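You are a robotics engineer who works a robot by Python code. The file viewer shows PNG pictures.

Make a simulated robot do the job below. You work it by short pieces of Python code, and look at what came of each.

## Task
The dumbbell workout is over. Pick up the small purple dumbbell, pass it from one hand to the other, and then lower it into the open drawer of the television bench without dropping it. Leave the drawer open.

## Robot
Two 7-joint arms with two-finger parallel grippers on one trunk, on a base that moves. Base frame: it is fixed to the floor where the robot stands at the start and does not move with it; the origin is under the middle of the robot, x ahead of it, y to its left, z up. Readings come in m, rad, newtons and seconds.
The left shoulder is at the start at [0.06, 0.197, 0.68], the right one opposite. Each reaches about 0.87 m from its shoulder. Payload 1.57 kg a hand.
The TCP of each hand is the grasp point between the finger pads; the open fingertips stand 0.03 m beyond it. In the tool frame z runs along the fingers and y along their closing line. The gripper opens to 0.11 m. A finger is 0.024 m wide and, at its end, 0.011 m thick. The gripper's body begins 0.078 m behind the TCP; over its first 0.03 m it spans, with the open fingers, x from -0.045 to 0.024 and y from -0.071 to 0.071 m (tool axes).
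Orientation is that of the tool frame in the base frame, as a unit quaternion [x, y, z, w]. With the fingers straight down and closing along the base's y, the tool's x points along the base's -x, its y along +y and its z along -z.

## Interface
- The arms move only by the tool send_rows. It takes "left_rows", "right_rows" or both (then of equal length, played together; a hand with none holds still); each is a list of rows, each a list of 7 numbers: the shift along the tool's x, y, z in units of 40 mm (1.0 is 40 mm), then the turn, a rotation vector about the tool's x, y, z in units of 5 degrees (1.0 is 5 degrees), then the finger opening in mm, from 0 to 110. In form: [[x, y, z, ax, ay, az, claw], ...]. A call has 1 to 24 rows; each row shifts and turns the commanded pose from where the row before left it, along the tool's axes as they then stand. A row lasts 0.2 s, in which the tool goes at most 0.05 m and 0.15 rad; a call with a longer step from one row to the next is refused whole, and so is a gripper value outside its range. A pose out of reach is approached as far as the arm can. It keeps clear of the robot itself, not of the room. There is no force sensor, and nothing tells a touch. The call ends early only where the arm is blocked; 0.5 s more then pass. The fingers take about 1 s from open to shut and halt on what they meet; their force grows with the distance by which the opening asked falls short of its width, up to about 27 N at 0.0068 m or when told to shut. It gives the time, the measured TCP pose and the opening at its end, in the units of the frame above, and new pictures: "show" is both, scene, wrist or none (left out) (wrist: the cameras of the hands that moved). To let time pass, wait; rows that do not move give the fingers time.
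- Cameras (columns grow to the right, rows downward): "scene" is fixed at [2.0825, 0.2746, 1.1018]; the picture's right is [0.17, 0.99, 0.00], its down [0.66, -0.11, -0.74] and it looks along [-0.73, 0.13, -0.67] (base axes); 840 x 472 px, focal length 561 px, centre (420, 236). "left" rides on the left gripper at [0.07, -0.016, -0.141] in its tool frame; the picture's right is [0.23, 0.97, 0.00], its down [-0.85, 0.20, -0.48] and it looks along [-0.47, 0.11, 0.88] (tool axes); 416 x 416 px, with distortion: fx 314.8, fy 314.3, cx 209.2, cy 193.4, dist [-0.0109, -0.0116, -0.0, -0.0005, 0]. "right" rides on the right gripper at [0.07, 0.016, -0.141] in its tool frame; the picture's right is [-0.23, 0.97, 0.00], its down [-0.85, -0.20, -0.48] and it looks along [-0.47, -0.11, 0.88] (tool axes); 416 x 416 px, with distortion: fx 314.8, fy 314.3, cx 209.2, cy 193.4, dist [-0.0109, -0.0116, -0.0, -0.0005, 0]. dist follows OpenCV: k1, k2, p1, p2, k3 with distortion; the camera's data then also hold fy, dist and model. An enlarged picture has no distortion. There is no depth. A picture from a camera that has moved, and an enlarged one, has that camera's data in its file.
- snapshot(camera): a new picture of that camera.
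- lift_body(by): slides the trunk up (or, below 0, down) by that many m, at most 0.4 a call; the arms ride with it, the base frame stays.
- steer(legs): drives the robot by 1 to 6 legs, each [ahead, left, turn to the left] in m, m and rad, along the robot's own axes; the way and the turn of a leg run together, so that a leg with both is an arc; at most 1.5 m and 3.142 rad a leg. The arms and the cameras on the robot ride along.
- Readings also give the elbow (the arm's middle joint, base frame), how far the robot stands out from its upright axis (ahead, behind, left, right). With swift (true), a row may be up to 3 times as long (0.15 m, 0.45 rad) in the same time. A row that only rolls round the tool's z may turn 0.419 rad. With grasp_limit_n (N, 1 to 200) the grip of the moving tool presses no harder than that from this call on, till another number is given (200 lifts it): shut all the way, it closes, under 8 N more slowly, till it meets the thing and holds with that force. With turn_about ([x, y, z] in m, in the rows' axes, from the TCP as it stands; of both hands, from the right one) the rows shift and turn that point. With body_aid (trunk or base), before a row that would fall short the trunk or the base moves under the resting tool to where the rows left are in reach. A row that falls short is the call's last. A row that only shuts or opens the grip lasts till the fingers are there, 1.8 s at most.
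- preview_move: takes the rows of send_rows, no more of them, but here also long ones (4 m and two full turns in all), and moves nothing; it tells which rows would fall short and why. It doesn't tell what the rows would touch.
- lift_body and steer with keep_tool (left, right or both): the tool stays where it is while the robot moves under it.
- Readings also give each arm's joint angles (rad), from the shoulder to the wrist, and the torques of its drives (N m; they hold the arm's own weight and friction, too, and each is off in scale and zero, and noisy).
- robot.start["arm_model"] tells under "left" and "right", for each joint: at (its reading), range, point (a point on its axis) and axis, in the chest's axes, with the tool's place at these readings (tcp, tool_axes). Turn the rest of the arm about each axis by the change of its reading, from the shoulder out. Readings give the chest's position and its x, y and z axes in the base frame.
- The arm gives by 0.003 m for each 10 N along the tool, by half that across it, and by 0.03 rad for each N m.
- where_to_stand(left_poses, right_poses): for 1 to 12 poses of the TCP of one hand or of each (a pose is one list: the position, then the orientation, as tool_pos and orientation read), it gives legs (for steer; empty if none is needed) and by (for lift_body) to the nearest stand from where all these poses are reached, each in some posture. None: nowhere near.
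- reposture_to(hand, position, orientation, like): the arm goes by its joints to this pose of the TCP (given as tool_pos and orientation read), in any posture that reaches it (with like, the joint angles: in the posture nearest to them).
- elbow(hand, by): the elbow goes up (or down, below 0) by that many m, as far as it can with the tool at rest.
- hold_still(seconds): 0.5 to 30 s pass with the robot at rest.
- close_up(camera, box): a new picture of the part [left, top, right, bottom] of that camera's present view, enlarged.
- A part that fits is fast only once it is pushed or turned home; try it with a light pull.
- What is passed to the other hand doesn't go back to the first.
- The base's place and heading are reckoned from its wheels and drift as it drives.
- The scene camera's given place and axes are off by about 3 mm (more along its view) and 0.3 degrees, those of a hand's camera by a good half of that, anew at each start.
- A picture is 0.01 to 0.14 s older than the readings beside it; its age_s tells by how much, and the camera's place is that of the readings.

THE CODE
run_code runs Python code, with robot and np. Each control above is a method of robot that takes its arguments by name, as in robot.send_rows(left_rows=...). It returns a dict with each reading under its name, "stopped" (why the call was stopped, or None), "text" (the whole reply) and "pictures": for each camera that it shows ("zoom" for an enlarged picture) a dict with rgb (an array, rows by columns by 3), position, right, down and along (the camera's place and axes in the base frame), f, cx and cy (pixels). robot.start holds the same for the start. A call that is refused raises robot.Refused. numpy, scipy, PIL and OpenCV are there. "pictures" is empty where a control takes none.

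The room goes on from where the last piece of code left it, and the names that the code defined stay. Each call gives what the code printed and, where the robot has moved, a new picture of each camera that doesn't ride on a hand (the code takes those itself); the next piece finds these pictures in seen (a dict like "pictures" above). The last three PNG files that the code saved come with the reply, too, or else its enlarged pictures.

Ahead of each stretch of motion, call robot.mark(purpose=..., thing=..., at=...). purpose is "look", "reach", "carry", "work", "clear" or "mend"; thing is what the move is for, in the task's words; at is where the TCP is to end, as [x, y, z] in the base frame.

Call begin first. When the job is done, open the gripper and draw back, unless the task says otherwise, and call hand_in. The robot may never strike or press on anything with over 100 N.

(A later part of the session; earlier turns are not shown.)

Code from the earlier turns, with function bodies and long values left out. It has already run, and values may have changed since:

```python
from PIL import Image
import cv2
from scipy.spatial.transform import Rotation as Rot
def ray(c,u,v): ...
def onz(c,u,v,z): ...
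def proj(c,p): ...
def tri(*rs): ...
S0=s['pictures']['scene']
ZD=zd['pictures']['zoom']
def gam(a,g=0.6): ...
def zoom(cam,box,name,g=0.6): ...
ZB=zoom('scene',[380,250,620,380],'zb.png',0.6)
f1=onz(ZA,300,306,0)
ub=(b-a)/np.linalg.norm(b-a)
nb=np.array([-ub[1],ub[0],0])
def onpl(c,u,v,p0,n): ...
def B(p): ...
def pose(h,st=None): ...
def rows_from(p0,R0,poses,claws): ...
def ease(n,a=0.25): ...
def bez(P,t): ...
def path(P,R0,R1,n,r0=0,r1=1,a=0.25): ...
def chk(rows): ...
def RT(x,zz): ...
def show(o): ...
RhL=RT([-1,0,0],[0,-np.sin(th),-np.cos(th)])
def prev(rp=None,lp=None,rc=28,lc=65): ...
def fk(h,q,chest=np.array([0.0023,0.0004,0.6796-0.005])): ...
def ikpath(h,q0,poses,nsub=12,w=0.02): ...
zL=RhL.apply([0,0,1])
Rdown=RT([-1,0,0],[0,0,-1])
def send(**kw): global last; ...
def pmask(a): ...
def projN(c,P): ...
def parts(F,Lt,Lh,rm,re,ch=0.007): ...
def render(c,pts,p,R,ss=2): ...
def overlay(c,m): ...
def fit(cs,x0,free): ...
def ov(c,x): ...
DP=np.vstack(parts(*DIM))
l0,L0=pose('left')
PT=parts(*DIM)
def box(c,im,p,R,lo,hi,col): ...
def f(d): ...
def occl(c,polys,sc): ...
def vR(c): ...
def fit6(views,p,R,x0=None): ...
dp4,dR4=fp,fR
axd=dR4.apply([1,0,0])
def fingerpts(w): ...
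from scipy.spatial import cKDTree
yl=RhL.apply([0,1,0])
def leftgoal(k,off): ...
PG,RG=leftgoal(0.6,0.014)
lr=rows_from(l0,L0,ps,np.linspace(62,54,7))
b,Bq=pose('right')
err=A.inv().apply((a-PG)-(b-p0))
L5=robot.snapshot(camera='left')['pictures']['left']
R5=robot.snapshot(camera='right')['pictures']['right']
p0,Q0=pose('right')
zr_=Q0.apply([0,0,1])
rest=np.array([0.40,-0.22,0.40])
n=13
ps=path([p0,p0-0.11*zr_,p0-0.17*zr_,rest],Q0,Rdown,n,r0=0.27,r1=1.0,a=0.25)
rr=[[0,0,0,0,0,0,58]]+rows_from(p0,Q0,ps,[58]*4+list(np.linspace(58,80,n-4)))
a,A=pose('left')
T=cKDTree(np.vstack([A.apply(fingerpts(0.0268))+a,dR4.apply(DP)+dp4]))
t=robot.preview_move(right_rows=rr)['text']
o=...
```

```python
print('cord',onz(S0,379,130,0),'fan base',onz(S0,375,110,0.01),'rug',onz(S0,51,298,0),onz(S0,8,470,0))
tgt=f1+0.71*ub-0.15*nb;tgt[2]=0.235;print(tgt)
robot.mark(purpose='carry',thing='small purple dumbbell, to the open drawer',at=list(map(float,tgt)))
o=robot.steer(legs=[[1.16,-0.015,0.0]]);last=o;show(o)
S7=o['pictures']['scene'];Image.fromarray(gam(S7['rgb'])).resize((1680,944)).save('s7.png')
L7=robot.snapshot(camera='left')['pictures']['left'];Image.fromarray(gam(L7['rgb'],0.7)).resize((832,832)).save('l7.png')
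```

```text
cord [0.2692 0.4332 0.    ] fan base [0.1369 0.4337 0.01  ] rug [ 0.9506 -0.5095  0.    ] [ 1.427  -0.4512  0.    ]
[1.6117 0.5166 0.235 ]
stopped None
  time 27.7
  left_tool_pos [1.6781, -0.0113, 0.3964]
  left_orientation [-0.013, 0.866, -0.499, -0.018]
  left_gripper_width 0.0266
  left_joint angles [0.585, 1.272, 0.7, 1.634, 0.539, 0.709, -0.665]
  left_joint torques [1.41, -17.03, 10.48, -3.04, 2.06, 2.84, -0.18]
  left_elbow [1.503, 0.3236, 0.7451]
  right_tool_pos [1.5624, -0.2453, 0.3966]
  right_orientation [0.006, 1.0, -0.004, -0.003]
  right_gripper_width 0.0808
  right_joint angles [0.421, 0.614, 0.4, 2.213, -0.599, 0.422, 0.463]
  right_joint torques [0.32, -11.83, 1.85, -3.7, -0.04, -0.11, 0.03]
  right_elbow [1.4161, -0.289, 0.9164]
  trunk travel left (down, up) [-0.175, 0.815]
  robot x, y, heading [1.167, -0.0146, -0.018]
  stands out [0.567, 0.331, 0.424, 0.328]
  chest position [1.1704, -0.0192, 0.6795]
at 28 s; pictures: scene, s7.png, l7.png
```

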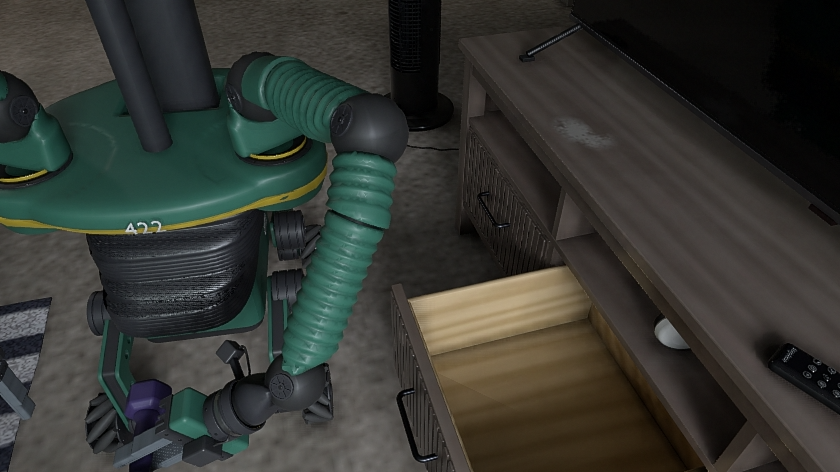

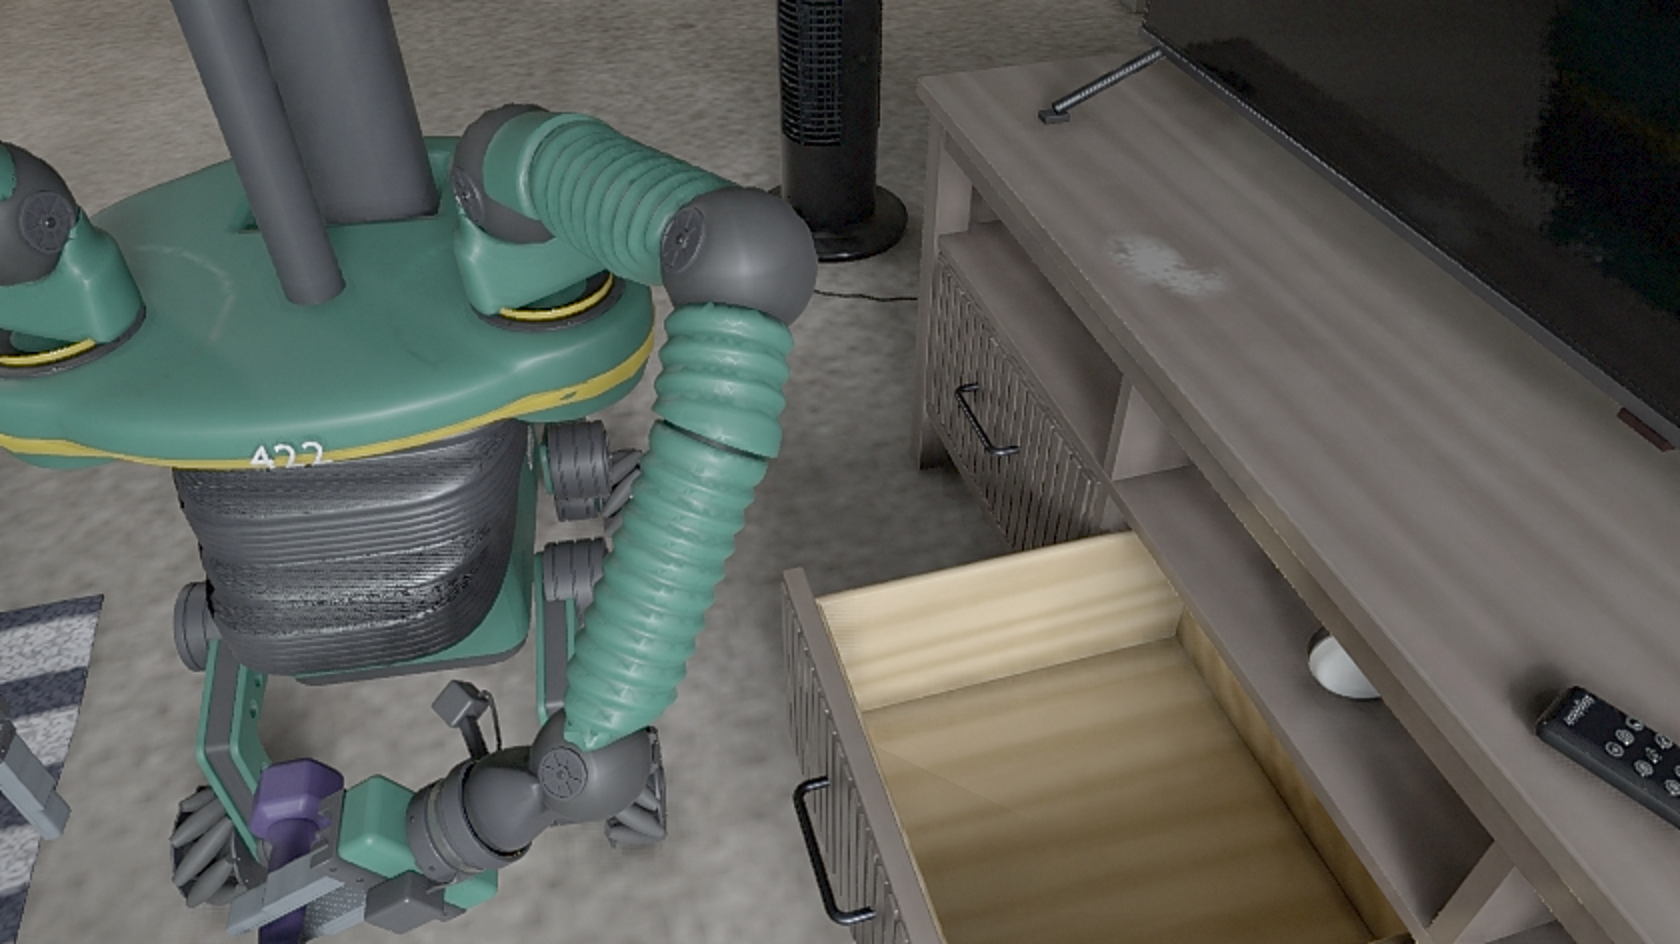

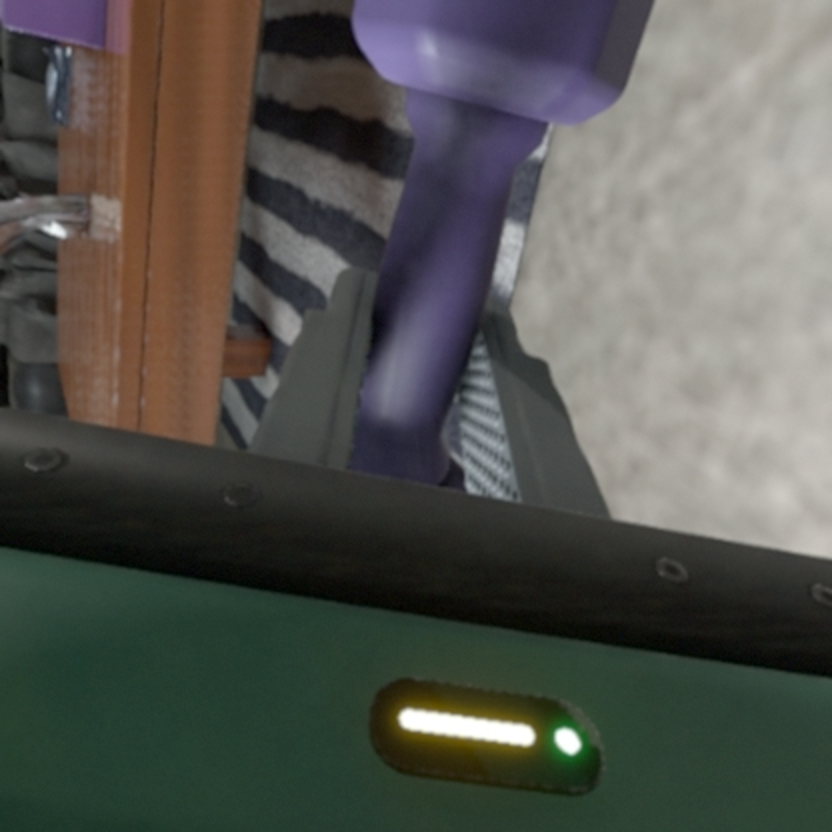

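```python
l0,L0=pose('left')
def vLf(c): return occl(c,[[(0,405),(832,550),(832,832),(0,832)],[(335,262),(385,268),(362,470),(240,460)],[(480,290),(520,300),(620,530),(455,500)]],2)
a5,A5=np.array([0.5092,0.0175,0.3991]),Rot.from_quat([-0.026,0.866,-0.499,-0.017])
dcL=A5.inv().apply(dp4+[0,-0.001,0.003]-a5);dRL=A5.inv()*dR4
fp,fR,e=fit6([(L7,vLf(L7))],l0+L0.apply(dcL),L0*dRL)
print('prior',dcL,dRL.apply([1,0,0]),'fit',L0.inv().apply(fp-l0),L0.inv().apply(fR.apply([1,0,0])),e)
Z7=robot.close_up(camera='scene',box=[0,260,377,472])['pictures']['zoom']
im=overlay(Z7,render(Z7,PT,fp,fR))
for sg in(-1,1): box(Z7,im,l0,L0,[-0.012,sg*0.0133,-0.02],[0.012,sg*0.0243,0.03],(255,0,0))
r0,Rr0=pose('right')
for sg in(-1,1): box(Z7,im,r0,Rr0,[-0.012,sg*0.0404,-0.02],[0.012,sg*0.0514,0.03],(255,0,0))
Image.fromarray(im).resize((1680,944)).save('o7.png')
Rput=RT(-ub,[0,0,-1])
hov=tgt.copy();hov[2]=0.47
n=19
ps=path([l0,[1.665,0.10,0.53],[1.62,0.50,0.57],hov],L0,Rput,n,r1=0.75)
lr=rows_from(l0,L0,ps,[0]*n);print(chk(lr))
for q,Q in ps:
    D=Q.apply(dRL.apply(DP)+dcL)+q;Db=np.array([B(x) for x in D]);print(B(q),'db depth',Db[:,1].min().round(3),Db[:,1].max().round(3),'zmin',Db[:,2].min().round(3),'wrist',B(q-0.243*Q.apply([0,0,1])))
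print(robot.preview_move(left_rows=rows_from(l0,L0,ps+[(tgt-[0,0,0.03],Rput)],[0]*(n+1)))['text'])
```

```text
prior [ 0.0141 -0.0034  0.009 ] [-0.9976  0.0246 -0.064 ] fit [ 0.012  -0.0012  0.0068] [-0.9988  0.002  -0.0487] 1562.5843046891812
(19, np.float64(0.039), np.float64(0.0933))
[ 0.7261 -0.6756  0.4034] db depth -0.716 -0.652 zmin 0.372 wrist [ 0.7499 -0.4694  0.5298]
[ 0.7258 -0.6639  0.4148] db depth -0.704 -0.64 zmin 0.383 wrist [ 0.7487 -0.4628  0.5492]
[ 0.7255 -0.6459  0.4295] db depth -0.685 -0.623 zmin 0.397 wrist [ 0.7471 -0.4524  0.5749]
[ 0.7249 -0.6207  0.4462] db depth -0.659 -0.598 zmin 0.413 wrist [ 0.7449 -0.4381  0.6053]
[ 0.7243 -0.5878  0.4637] db depth -0.625 -0.566 zmin 0.429 wrist [ 0.7421 -0.4199  0.6385]
[ 0.7235 -0.552   0.4791] db depth -0.589 -0.53 zmin 0.444 wrist [ 0.7391 -0.401   0.6688]
[ 0.7227 -0.5152  0.4919] db depth -0.551 -0.493 zmin 0.456 wrist [ 0.7361 -0.3823  0.695 ]
[ 0.7219 -0.4777  0.5026] db depth -0.513 -0.456 zmin 0.465 wrist [ 0.733  -0.3642  0.7172]
[ 0.7211 -0.4396  0.5112] db depth -0.476 -0.416 zmin 0.473 wrist [ 0.7299 -0.3465  0.7355]
[ 0.7202 -0.4012  0.518 ] db depth -0.438 -0.376 zmin 0.478 wrist [ 0.7268 -0.3292  0.75  ]
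[ 0.7192 -0.3626  0.5227] db depth -0.399 -0.336 zmin 0.482 wrist [ 0.7237 -0.3123  0.7605]
[ 0.7182 -0.3237  0.5254] db depth -0.36 -0.296 zmin 0.484 wrist [ 0.7206 -0.2957  0.7668]
[ 0.7171 -0.2847  0.5257] db depth -0.32 -0.256 zmin 0.484 wrist [ 0.7175 -0.2792  0.7686]
[ 0.7158 -0.2458  0.5228] db depth -0.281 -0.217 zmin 0.481 wrist [ 0.7158 -0.2458  0.7658]
[ 0.7144 -0.2093  0.5159] db depth -0.245 -0.18 zmin 0.474 wrist [ 0.7144 -0.2093  0.7589]
[ 0.713  -0.181   0.5054] db depth -0.217 -0.152 zmin 0.464 wrist [ 0.713  -0.181   0.7484]
[ 0.7117 -0.162   0.4921] db depth -0.198 -0.133 zmin 0.451 wrist [ 0.7117 -0.162   0.7351]
[ 0.7106 -0.1527  0.4789] db depth -0.188 -0.124 zmin 0.437 wrist [ 0.7106 -0.1527  0.7219]
[ 0.71 -0.15  0.47] db depth -0.186 -0.121 zmin 0.428 wrist [ 0.71  -0.15   0.713]
every row is in reach
at 28 s; pictures: scene, o7.png
```

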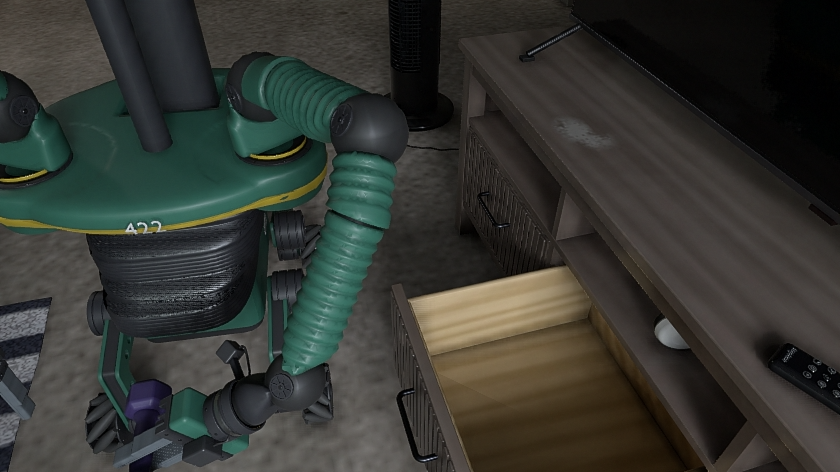

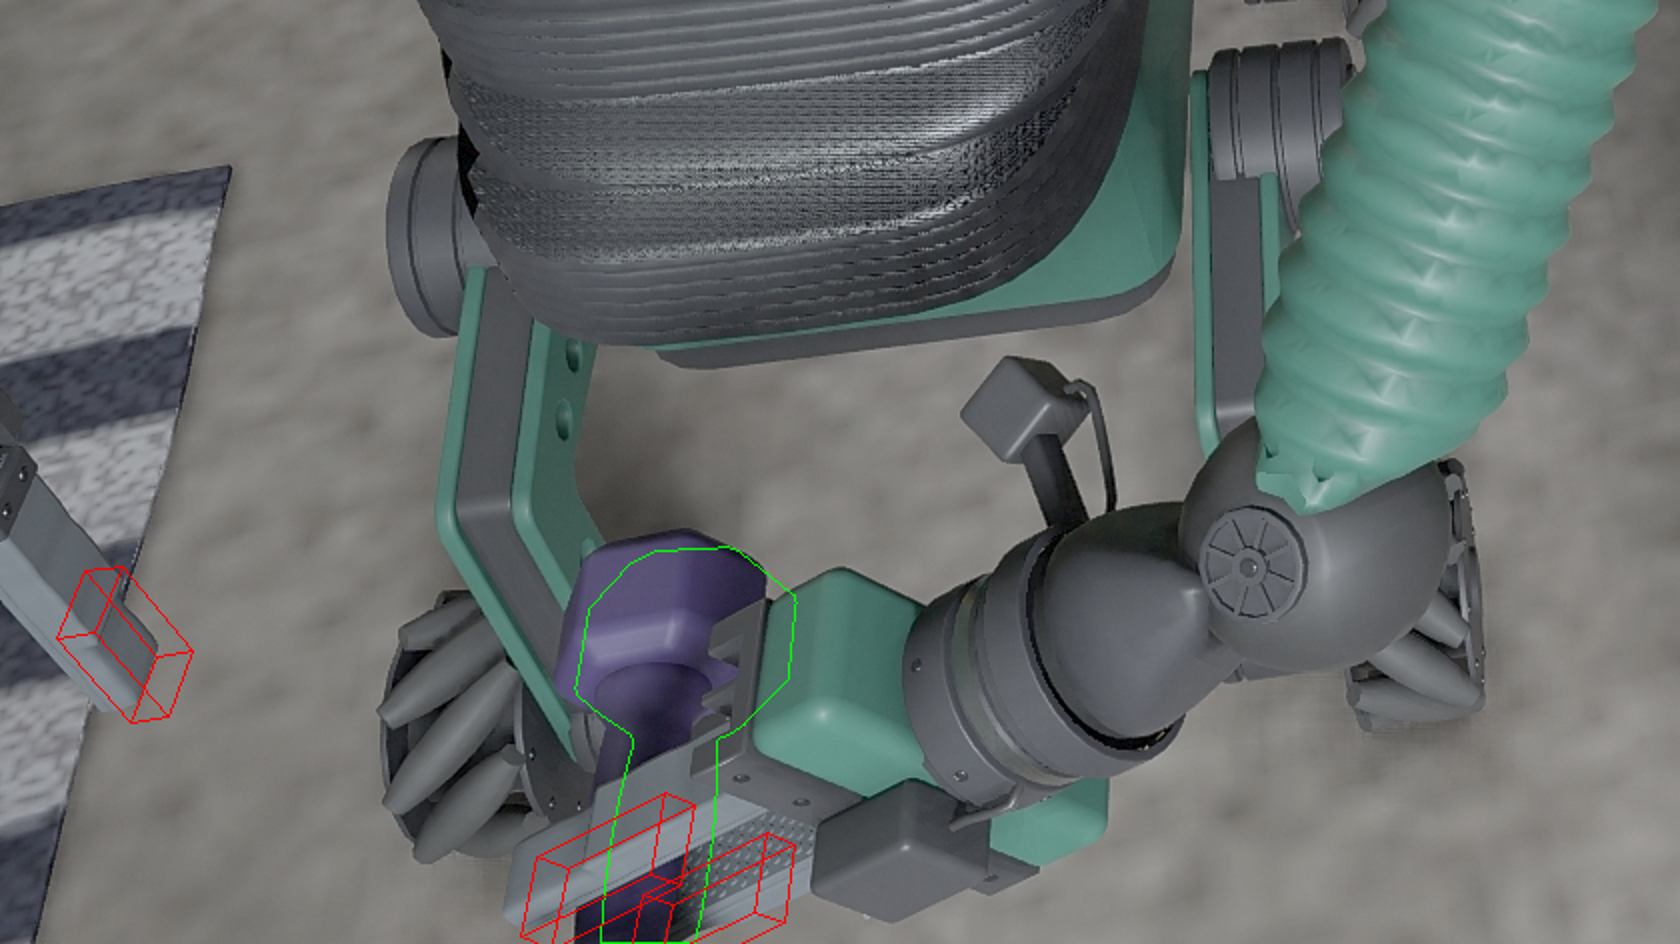

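```python
dcL,dRL=L0.inv().apply(fp-l0),L0.inv()*fR
hov=f1+0.715*ub-0.145*nb;hov[2]=0.45
n=21
ps=path([l0,[1.665,0.10,0.52],[hov[0],hov[1]-0.005,0.58],hov],L0,Rput,n,r1=0.72)
lr=rows_from(l0,L0,ps,[0]*n);print(chk(lr))
zm=min(np.array([B(x) for x in Q.apply(dRL.apply(DP[::4])+dcL)+q])[:,2].min() for q,Q in ps if -0.42<B(q)[1]<-0.22);print('lowest over the front',zm)
robot.mark(purpose='carry',thing='small purple dumbbell, into the open drawer',at=[float(hov[0]),float(hov[1]),0.235])
assert zm>0.45
o=send(left_rows=lr,show='wrist')
L8=o['pictures']['left'];Image.fromarray(gam(L8['rgb'],0.7)).resize((832,832)).save('l8.png')
Z8=zoom('scene',[370,230,770,472],'z8.png')
```

```text
(21, np.float64(0.0362), np.float64(0.0879))
lowest over the front 0.4860987428062946
stopped None
  time 32.5
  left_tool_pos [1.6142, 0.524, 0.4486]
  left_orientation [-0.048, 0.999, -0.002, 0.002]
  left_gripper_width 0.0265
  left_joint angles [0.827, 0.826, 0.115, 1.436, -0.103, 0.881, -0.571]
  left_joint torques [1.06, -22.11, 0.63, -9.46, -0.2, 0.05, -0.31]
  left_elbow [1.4072, 0.3575, 0.8634]
  right_tool_pos [1.5627, -0.2433, 0.3995]
  right_orientation [0.006, 1.0, -0.004, -0.003]
  right_gripper_width 0.0808
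  right_joint angles [0.424, 0.616, 0.4, 2.211, -0.599, 0.422, 0.461]
  right_joint torques [0.49, -11.9, 1.9, -3.8, -0.02, -0.03, 0.0]
  right_elbow [1.4183, -0.2936, 0.9125]
  left joints allow a turn about the tool's z of [2.967, -4.189]
  trunk travel left (down, up) [-0.175, 0.815]
  robot x, y, heading [1.1667, -0.0146, -0.018]
  stands out [0.492, 0.332, 0.608, 0.326]
  chest position [1.1701, -0.016, 0.6784]
at 33 s; pictures: scene, l8.png, z8.png
```

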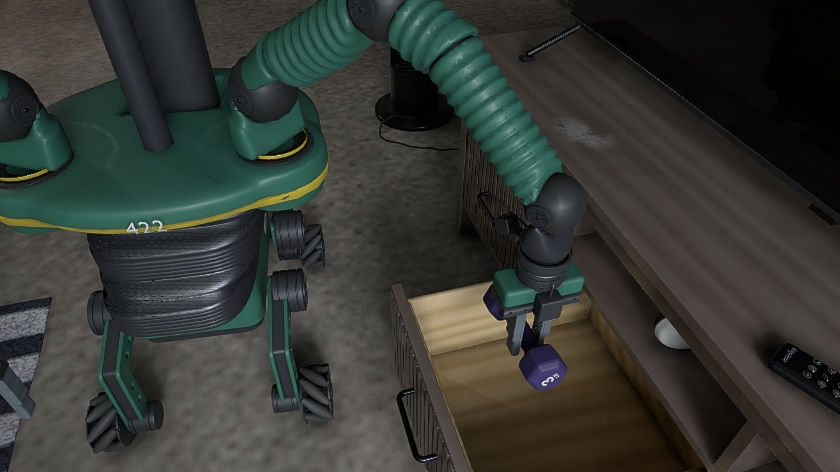

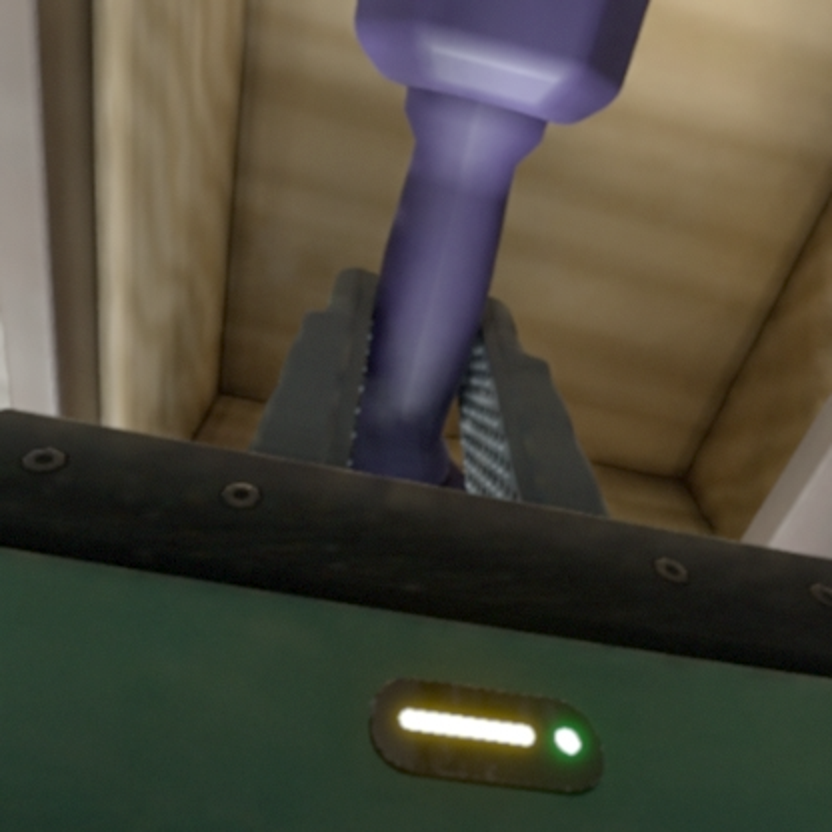

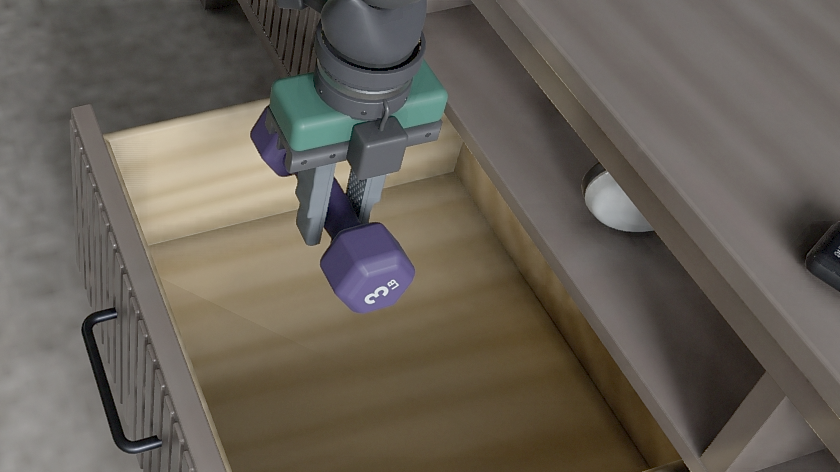

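```python
l0,L0=pose('left')
ZL8a=zoom('left',[70,150,160,240],'a.png');ZL8b=zoom('left',[300,190,390,280],'b.png')
Image.fromarray(np.hstack([gam(ZL8a['rgb']),gam(ZL8b['rgb'])])).resize((1664,832)).save('ab.png')
for h in[0.14,0.16,0.18,0.2,0.22]:
    print(h,B(onz(L8,109,196.5,h)),B(onz(L8,343,239,h)),B(onz(L8,415,100,h)),'| scene back edge',B(onz(ZB,724,246,h)),B(onz(ZD,640,465,h)))
fp,fR,e=fit6([(L8,vLf(L8))],l0+L0.apply(dcL),L0*dRL)
print('left cam fit',fp,L0.inv().apply(fp-l0),L0.inv().apply(fR.apply([1,0,0])),e)
v8=occl(Z8,[[(268,75),(450,55),(450,135),(385,180),(372,222),(352,215),(335,178),(322,245),(295,240),(295,178),(283,150)]],1)
fp2,fR2,e=fit6([(Z8,v8)],fp,fR);print('scene fit',fp2,fR2.apply([1,0,0]),'diff',fp2-fp,e)
im=overlay(Z8,render(Z8,PT,fp2,fR2))
for sg in(-1,1): box(Z8,im,l0,L0,[-0.012,sg*0.0133,-0.02],[0.012,sg*0.0243,0.03],(255,0,0))
Image.fromarray(im).resize((1680,944)).save('o8.png')
```

```text
0.14 [ 0.9273 -0.2634  0.14  ] [0.9191 0.1461 0.14  ] [0.6714 0.1422 0.14  ] | scene back edge [0.4817 0.1297 0.14  ] [0.8342 0.1304 0.14  ]
0.16 [ 0.9146 -0.2587  0.16  ] [0.9068 0.1325 0.16  ] [0.6701 0.1288 0.16  ] | scene back edge [0.4957 0.1179 0.16  ] [0.8409 0.1186 0.16  ]
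0.18 [ 0.902  -0.2541  0.18  ] [0.8945 0.1189 0.18  ] [0.6689 0.1153 0.18  ] | scene back edge [0.5097 0.1062 0.18  ] [0.8476 0.1068 0.18  ]
0.2 [ 0.8894 -0.2494  0.2   ] [0.8823 0.1053 0.2   ] [0.6677 0.1019 0.2   ] | scene back edge [0.5237 0.0944 0.2   ] [0.8542 0.0951 0.2   ]
0.22 [ 0.8767 -0.2448  0.22  ] [0.87   0.0916 0.22  ] [0.6665 0.0884 0.22  ] | scene back edge [0.5377 0.0827 0.22  ] [0.8609 0.0833 0.22  ]
left cam fit [1.6016 0.5215 0.4379] [ 0.0128 -0.0012  0.0107] [-0.9943 -0.0061 -0.1065] 125.99048687671137
scene fit [1.5852 0.5176 0.4296] [0.992  0.1068 0.0666] diff [-0.0163 -0.0039 -0.0083] 553.3890673652484
at 33 s; pictures: b.png, ab.png, o8.png
```

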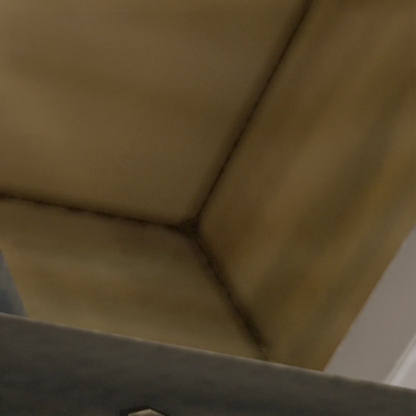

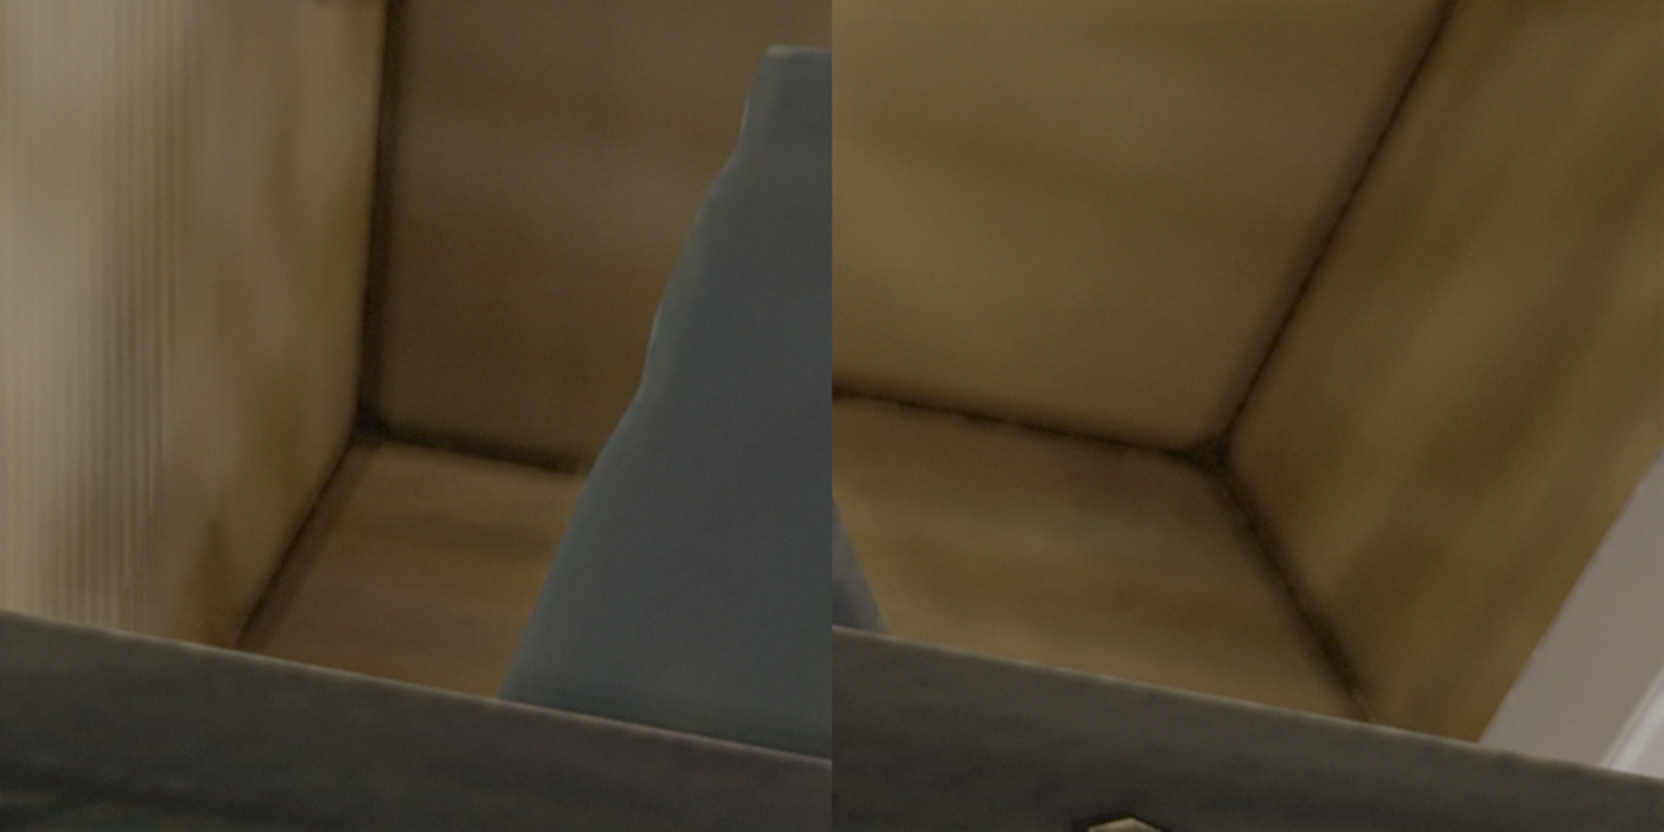

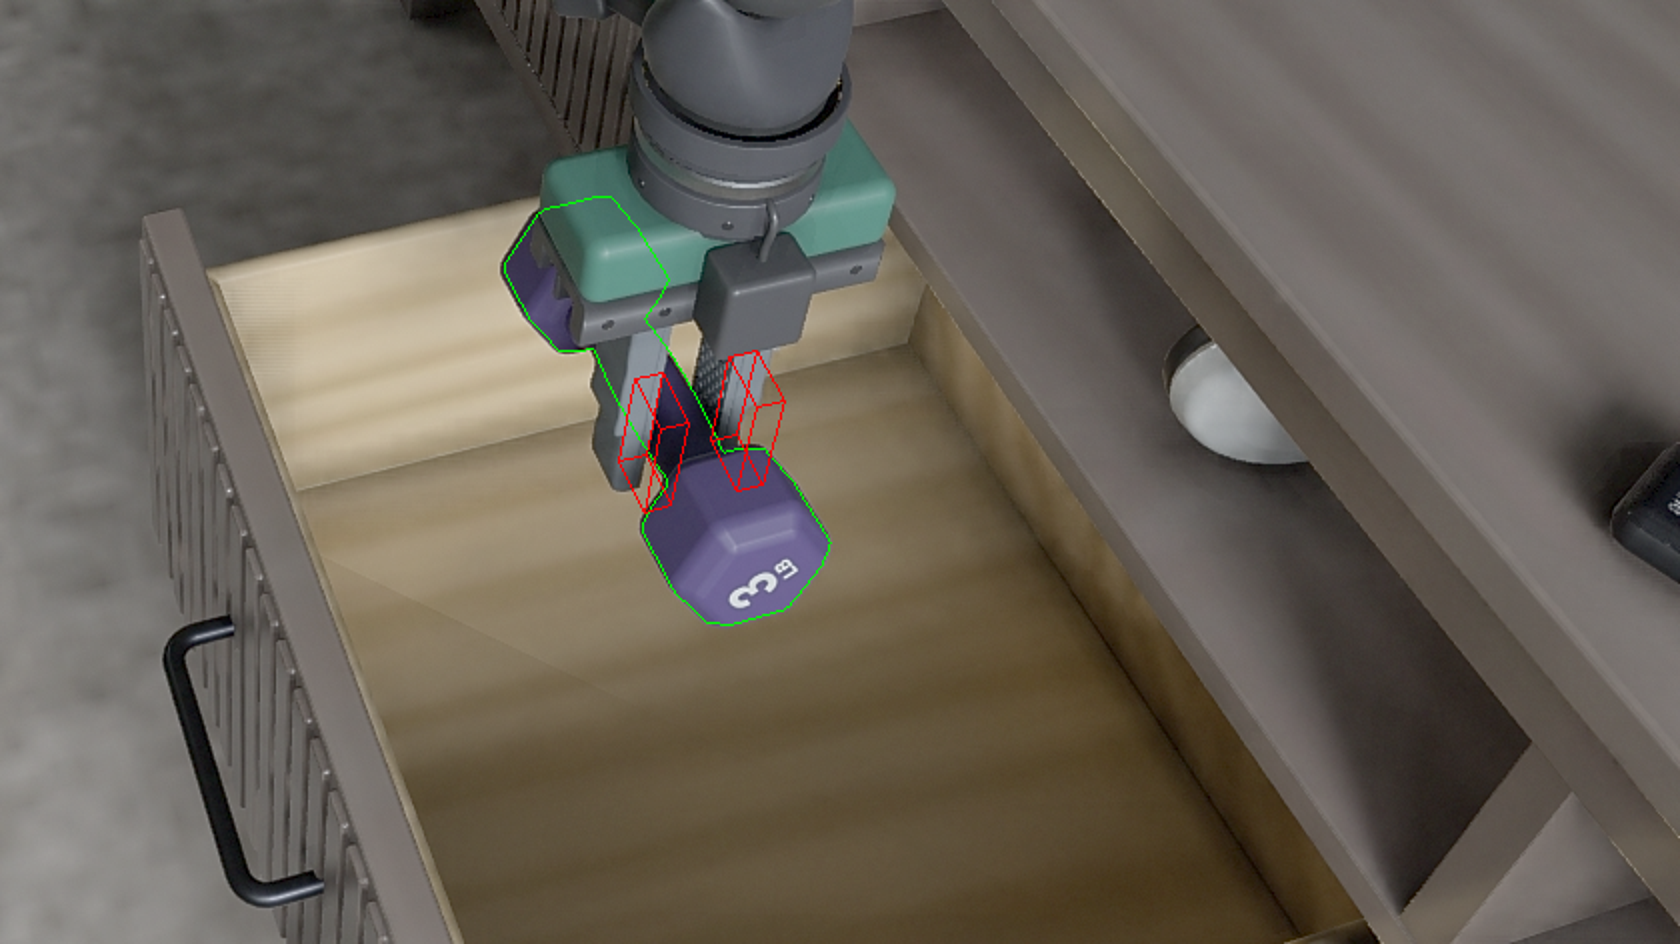

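```python
dcL,dRL=L0.inv().apply(fp-l0),L0.inv()*fR
c5,s5=np.cos(np.radians(5)),np.sin(np.radians(5))
Rlev=RT(-ub*c5+np.array([0,0,s5]),np.array([0,0,-c5])-ub*s5)
print('axis after levelling',Rlev.apply(dRL.apply([1,0,0])))
mid=f1+0.70*ub-0.135*nb;mid[2]=0.275
n=9
ps=path([l0,mid+[0,0,0.08],mid],L0,Rlev,n,a=0.35)
lr=rows_from(l0,L0,ps,[0]*n);print(chk(lr))
t=robot.preview_move(left_rows=rows_from(l0,L0,ps+[(mid-[0,0,0.10],Rlev)],[0]*(n+1)))['text'];print(t)
assert t.startswith('every row')
robot.mark(purpose='carry',thing='small purple dumbbell, into the open drawer',at=[float(mid[0]),float(mid[1]),0.2])
o=send(left_rows=lr,show='wrist')
L9=o['pictures']['left'];Image.fromarray(gam(L9['rgb'],0.7)).resize((832,832)).save('l9.png')
Z9=zoom('scene',[370,230,770,472],'z9.png')
```

```text
axis after levelling [0.9959 0.0884 0.0194]
(9, np.float64(0.0276), np.float64(0.0144))
every row is in reach
stopped None
  time 34.8
  left_tool_pos [1.6023, 0.5318, 0.2764]
  left_orientation [-0.048, 0.998, -0.002, -0.045]
  left_gripper_width 0.0265
  left_joint angles [0.778, 1.255, 0.045, 1.215, -0.147, 0.744, -0.539]
  left_joint torques [0.94, -23.49, -0.22, -7.46, -0.39, 0.4, -0.28]
  left_elbow [1.4557, 0.389, 0.7432]
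  right_tool_pos [1.5627, -0.2433, 0.3995]
  right_orientation [0.006, 1.0, -0.004, -0.003]
  right_gripper_width 0.0808
  right_joint angles [0.424, 0.616, 0.401, 2.211, -0.599, 0.422, 0.461]
  right_joint torques [0.45, -11.68, 1.91, -3.84, -0.02, -0.04, -0.01]
  right_elbow [1.4183, -0.2936, 0.9125]
  left joints allow a turn about the tool's z of [2.967, -4.189]
  trunk travel left (down, up) [-0.175, 0.815]
  robot x, y, heading [1.1667, -0.0146, -0.018]
  stands out [0.503, 0.332, 0.616, 0.326]
  chest position [1.1701, -0.0159, 0.6784]
at 35 s; pictures: scene, l9.png, z9.png
```

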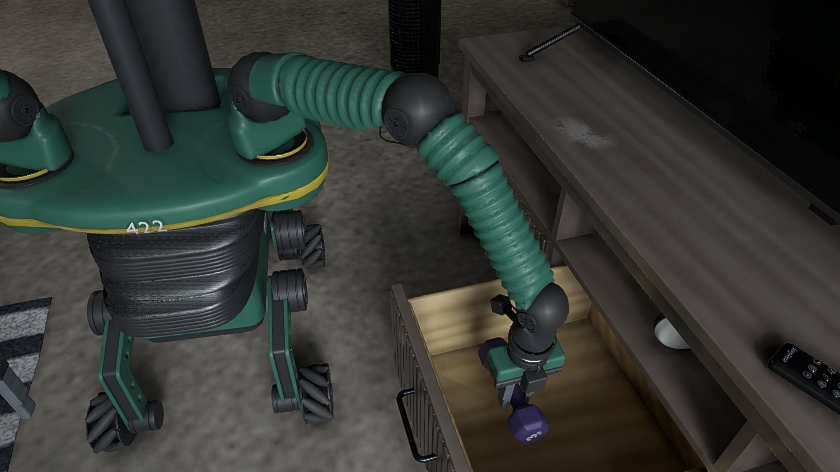

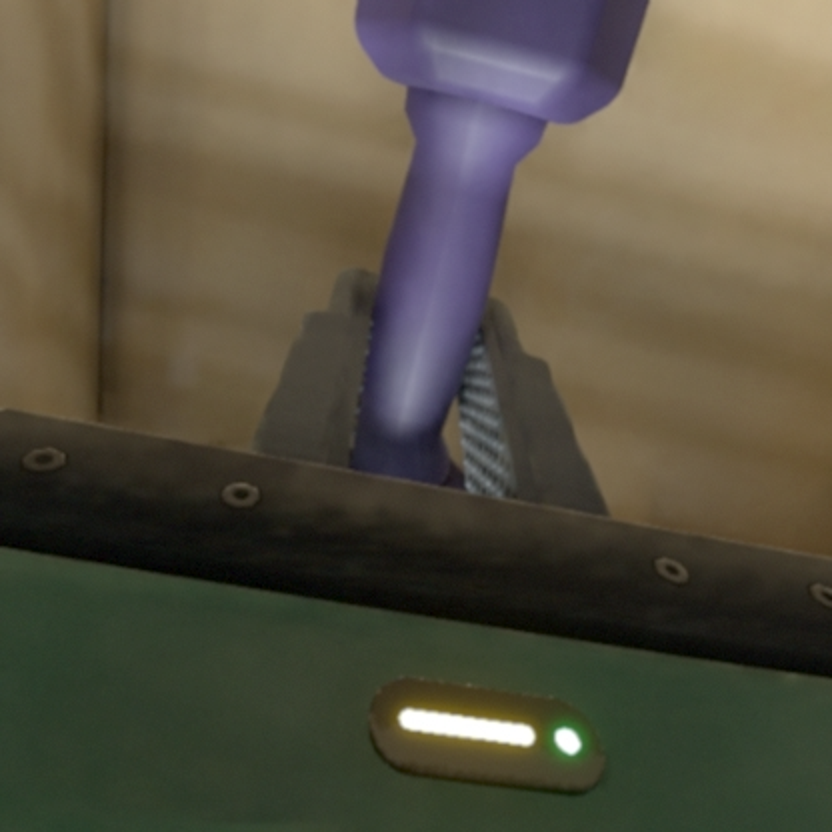

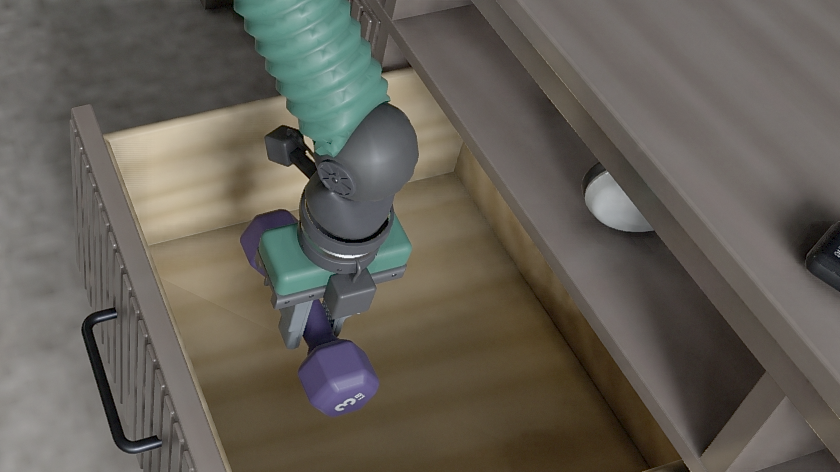

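```python
def darkline(c,rows_,guess,w=5):
    gimg=cv2.GaussianBlur(c['rgb'].astype(np.float32).sum(2),(0,0),0.8);out=[]
    for v in rows_:
        u0=int(round(guess(v)));seg=gimg[v-2:v+3,u0-w:u0+w+1].mean(0);i=int(np.argmin(seg[1:-1]))+1
        d=0.5*(seg[i-1]-seg[i+1])/(seg[i-1]-2*seg[i]+seg[i+1]);out.append((u0-w+i+d,v))
    return out
e8=darkline(L8,range(30,185,10),lambda v:122.5-13.5*v/196);e9=darkline(L9,range(20,200,10),lambda v:53.5-3.5*v/205)
for h in[0.13,0.14,0.15,0.16,0.17,0.18,0.19,0.2]:
    a=np.array([B(onz(L8,u,v,h)) for u,v in e8]);b=np.array([B(onz(L9,u,v,h)) for u,v in e9])
    pa=np.polyfit(a[:,0],a[:,1],1);pb=np.polyfit(b[:,0],b[:,1],1);print(h,np.polyval(pa,0.73).round(4),np.polyval(pb,0.73).round(4),pa[0].round(3),pb[0].round(3))
def rect(c,h,mask,off=np.zeros(3)):
    A_,D_=np.meshgrid(np.arange(0.54,0.88,0.001),np.arange(-0.235,0.09,0.001));P=f1+A_.reshape(-1,1)*ub+D_.reshape(-1,1)*nb;P[:,2]=h
    uv=projN(c,P+off).astype(np.float32).reshape(*A_.shape,2)
    im=cv2.remap(np.log(c['rgb'].astype(np.float32).sum(2)+5),uv[...,0],uv[...,1],cv2.INTER_LINEAR);m=cv2.remap(mask.astype(np.float32),uv[...,0],uv[...,1],cv2.INTER_LINEAR)>0.99
    mf=m.astype(np.float32);bl=lambda s_:cv2.GaussianBlur(im*mf,(0,0),s_)/(cv2.GaussianBlur(mf,(0,0),s_)+1e-6)
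    return bl(1.5)-bl(10),cv2.erode(m.astype('uint8'),np.ones((9,9)))>0
mk=occl(L8,[[(0,395),(832,540),(832,832),(0,832)],[(340,0),(670,0),(630,130),(560,140),(510,280),(630,520),(230,460),(320,255),(365,250),(390,95),(345,50)]],2)
for h in np.arange(0.12,0.215,0.005):
    a,ma=rect(L8,h,mk);b,mb=rect(L9,h,mk);m=ma&mb;print(round(h,3),m.sum(),np.corrcoef(a[m],b[m])[0,1].round(3))
```

```text
0.13 -0.2688 -0.2753 0.019 0.024
0.14 -0.2663 -0.271 0.019 0.024
0.15 -0.2639 -0.2668 0.019 0.024
0.16 -0.2615 -0.2625 0.019 0.024
0.17 -0.2591 -0.2582 0.019 0.024
0.18 -0.2567 -0.254 0.019 0.024
0.19 -0.2542 -0.2497 0.019 0.024
0.2 -0.2518 -0.2455 0.019 0.024
0.12 27370 0.685
0.125 26912 0.71
0.13 26421 0.737
0.135 25898 0.764
0.14 25332 0.79
0.145 24752 0.815
0.15 24114 0.835
0.155 23481 0.852
0.16 22778 0.863
0.165 22063 0.87
0.17 21325 0.872
0.175 20523 0.867
0.18 19723 0.855
0.185 18968 0.836
0.19 18194 0.813
0.195 17474 0.783
0.2 16756 0.747
0.205 16051 0.703
0.21 15320 0.64
at 35 s; pictures: none, as the robot has not moved
```

```python
l0,L0=pose('left')
zs=[0.268,0.253,0.237,0.224,0.215,0.209,0.2055,0.203]
ps=[(np.array([l0[0],l0[1],zz]),L0) for zz in zs]
robot.mark(purpose='carry',thing='small purple dumbbell, onto the drawer floor',at=[float(l0[0]),float(l0[1]),0.205])
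o=send(left_rows=rows_from(l0,L0,ps,[0]*len(ps)),show='wrist')
L10=o['pictures']['left'];Image.fromarray(gam(L10['rgb'],0.7)).resize((832,832)).save('l10.png')
Z10=zoom('scene',[410,330,660,472],'z10.png')
```

```text
stopped None
  time 37.5
  left_tool_pos [1.6002, 0.5287, 0.2039]
  left_orientation [-0.048, 0.998, -0.002, -0.046]
  left_gripper_width 0.0265
  left_joint angles [0.773, 1.468, 0.038, 1.033, -0.147, 0.714, -0.539]
  left_joint torques [0.98, -24.42, -0.68, -7.32, -0.35, 0.44, -0.23]
  left_elbow [1.4602, 0.388, 0.676]
  right_tool_pos [1.5627, -0.2433, 0.3994]
  right_orientation [0.006, 1.0, -0.004, -0.003]
  right_gripper_width 0.0808
  right_joint angles [0.424, 0.616, 0.401, 2.211, -0.599, 0.422, 0.461]
  right_joint torques [0.51, -11.97, 1.94, -3.78, -0.02, -0.06, -0.01]
  right_elbow [1.4183, -0.2936, 0.9125]
  left joints allow a turn about the tool's z of [2.793, -4.014]
  trunk travel left (down, up) [-0.175, 0.815]
  robot x, y, heading [1.1667, -0.0146, -0.018]
  stands out [0.502, 0.332, 0.615, 0.326]
  chest position [1.1702, -0.0159, 0.6784]
at 38 s; pictures: scene, l10.png, z10.png
```

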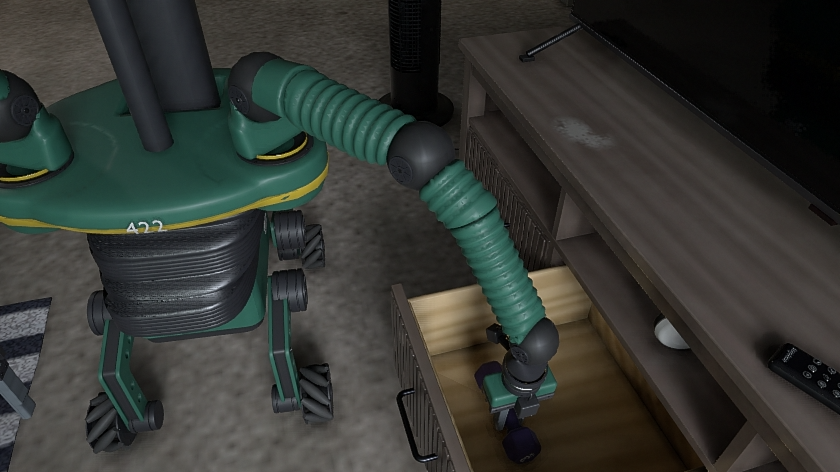

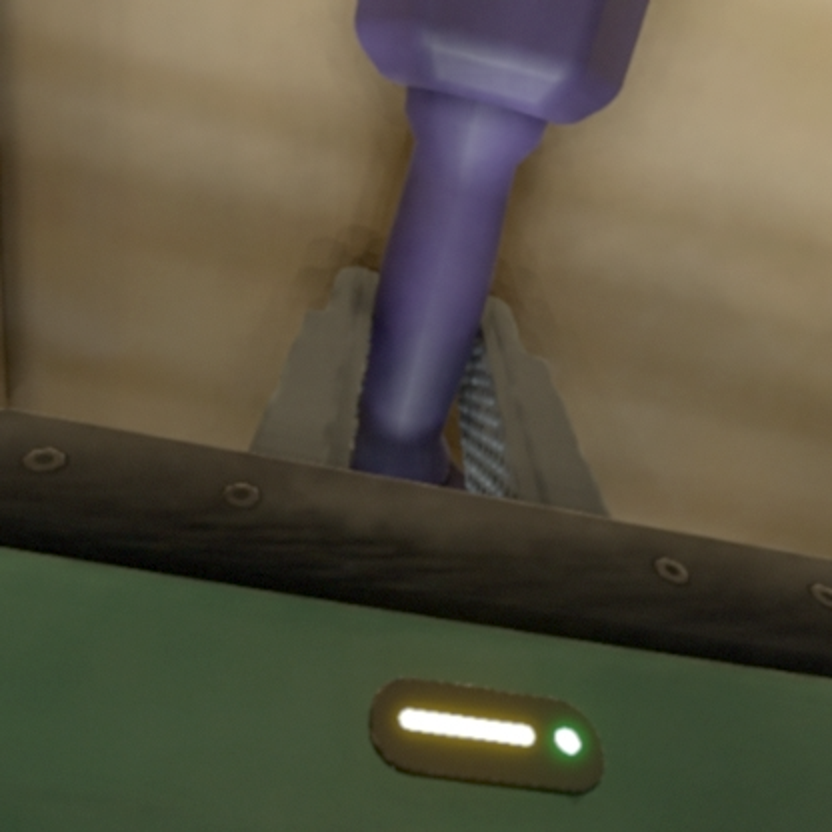

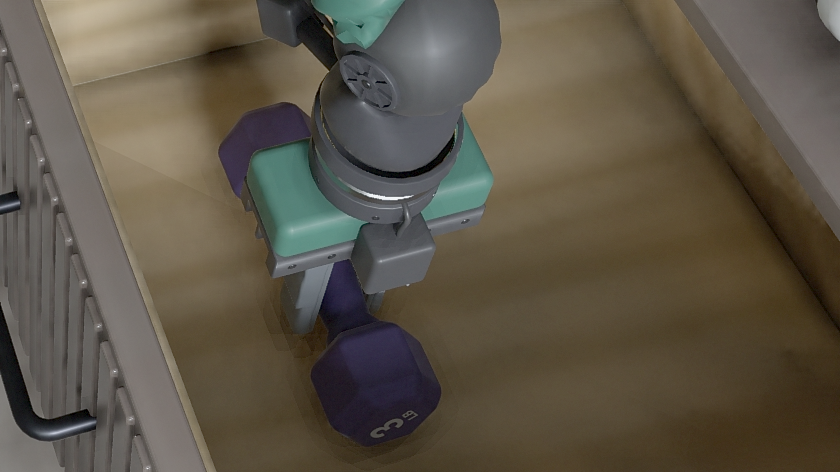

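```python
mk2=occl(L8,[[(0,385),(832,530),(832,832),(0,832)],[(290,0),(690,0),(660,150),(590,190),(570,290),(650,520),(210,460),(280,225),(340,200),(340,120),(300,60)]],2)
for h in np.arange(0.145,0.176,0.0025):
    out=[]
    for c1 in(L8,L9):
        a,ma=rect(c1,h,mk);b,mb=rect(L10,h,mk2);m=ma&mb;out.append(np.corrcoef(a[m],b[m])[0,1].round(3))
    print(round(h,4),out)
for h in[0.15,0.155,0.16,0.165,0.17]: print(h,B(onz(L10,2.5,190,h)),B(onz(L9,50.3,190,h)))
```

```text
0.145 [np.float64(0.794), np.float64(0.924)]
0.1475 [np.float64(0.821), np.float64(0.93)]
0.15 [np.float64(0.844), np.float64(0.933)]
0.1525 [np.float64(0.864), np.float64(0.935)]
0.155 [np.float64(0.88), np.float64(0.936)]
0.1575 [np.float64(0.893), np.float64(0.936)]
0.16 [np.float64(0.901), np.float64(0.936)]
0.1625 [np.float64(0.904), np.float64(0.934)]
0.165 [np.float64(0.905), np.float64(0.931)]
0.1675 [np.float64(0.899), np.float64(0.927)]
0.17 [np.float64(0.89), np.float64(0.922)]
0.1725 [np.float64(0.879), np.float64(0.916)]
0.175 [np.float64(0.863), np.float64(0.909)]
0.15 [ 0.7576 -0.2672  0.15  ] [ 0.7906 -0.2653  0.15  ]
0.155 [ 0.7548 -0.2644  0.155 ] [ 0.788  -0.2632  0.155 ]
0.16 [ 0.752  -0.2615  0.16  ] [ 0.7853 -0.2611  0.16  ]
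0.165 [ 0.7492 -0.2586  0.165 ] [ 0.7827 -0.2591  0.165 ]
0.17 [ 0.7465 -0.2558  0.17  ] [ 0.7801 -0.257   0.17  ]
at 38 s; pictures: none, as the robot has not moved
```

```python
l0,L0=pose('left')
ps=[(l0-[0,0,d],L0) for d in(0.003,0.006,0.0085)]
o=send(left_rows=rows_from(l0,L0,ps,[0]*3),show='wrist')
L11=o['pictures']['left'];Image.fromarray(gam(L11['rgb'],0.7)).resize((832,832)).save('l11.png')
Z11=zoom('scene',[410,330,660,472],'z11.png')
```

```text
stopped None
  time 38.4
  left_tool_pos [1.601, 0.5298, 0.194]
  left_orientation [-0.048, 0.998, -0.002, -0.046]
  left_gripper_width 0.0265
  left_joint angles [0.77, 1.496, 0.038, 1.002, -0.147, 0.717, -0.539]
  left_joint torques [1.13, -24.14, -0.21, -7.4, -0.34, 0.43, -0.28]
  left_elbow [1.4606, 0.3901, 0.671]
  right_tool_pos [1.5627, -0.2432, 0.3994]
  right_orientation [0.006, 1.0, -0.004, -0.003]
  right_gripper_width 0.0808
  right_joint angles [0.424, 0.616, 0.401, 2.211, -0.599, 0.422, 0.461]
  right_joint torques [0.52, -12.09, 1.9, -3.82, 0.0, -0.02, 0.0]
  right_elbow [1.4183, -0.2936, 0.9125]
  left joints allow a turn about the tool's z of [2.793, -4.014]
  trunk travel left (down, up) [-0.175, 0.815]
  robot x, y, heading [1.1667, -0.0146, -0.018]
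  stands out [0.503, 0.332, 0.615, 0.325]
  chest position [1.1702, -0.0158, 0.6784]
at 38 s; pictures: scene, l11.png, z11.png
```

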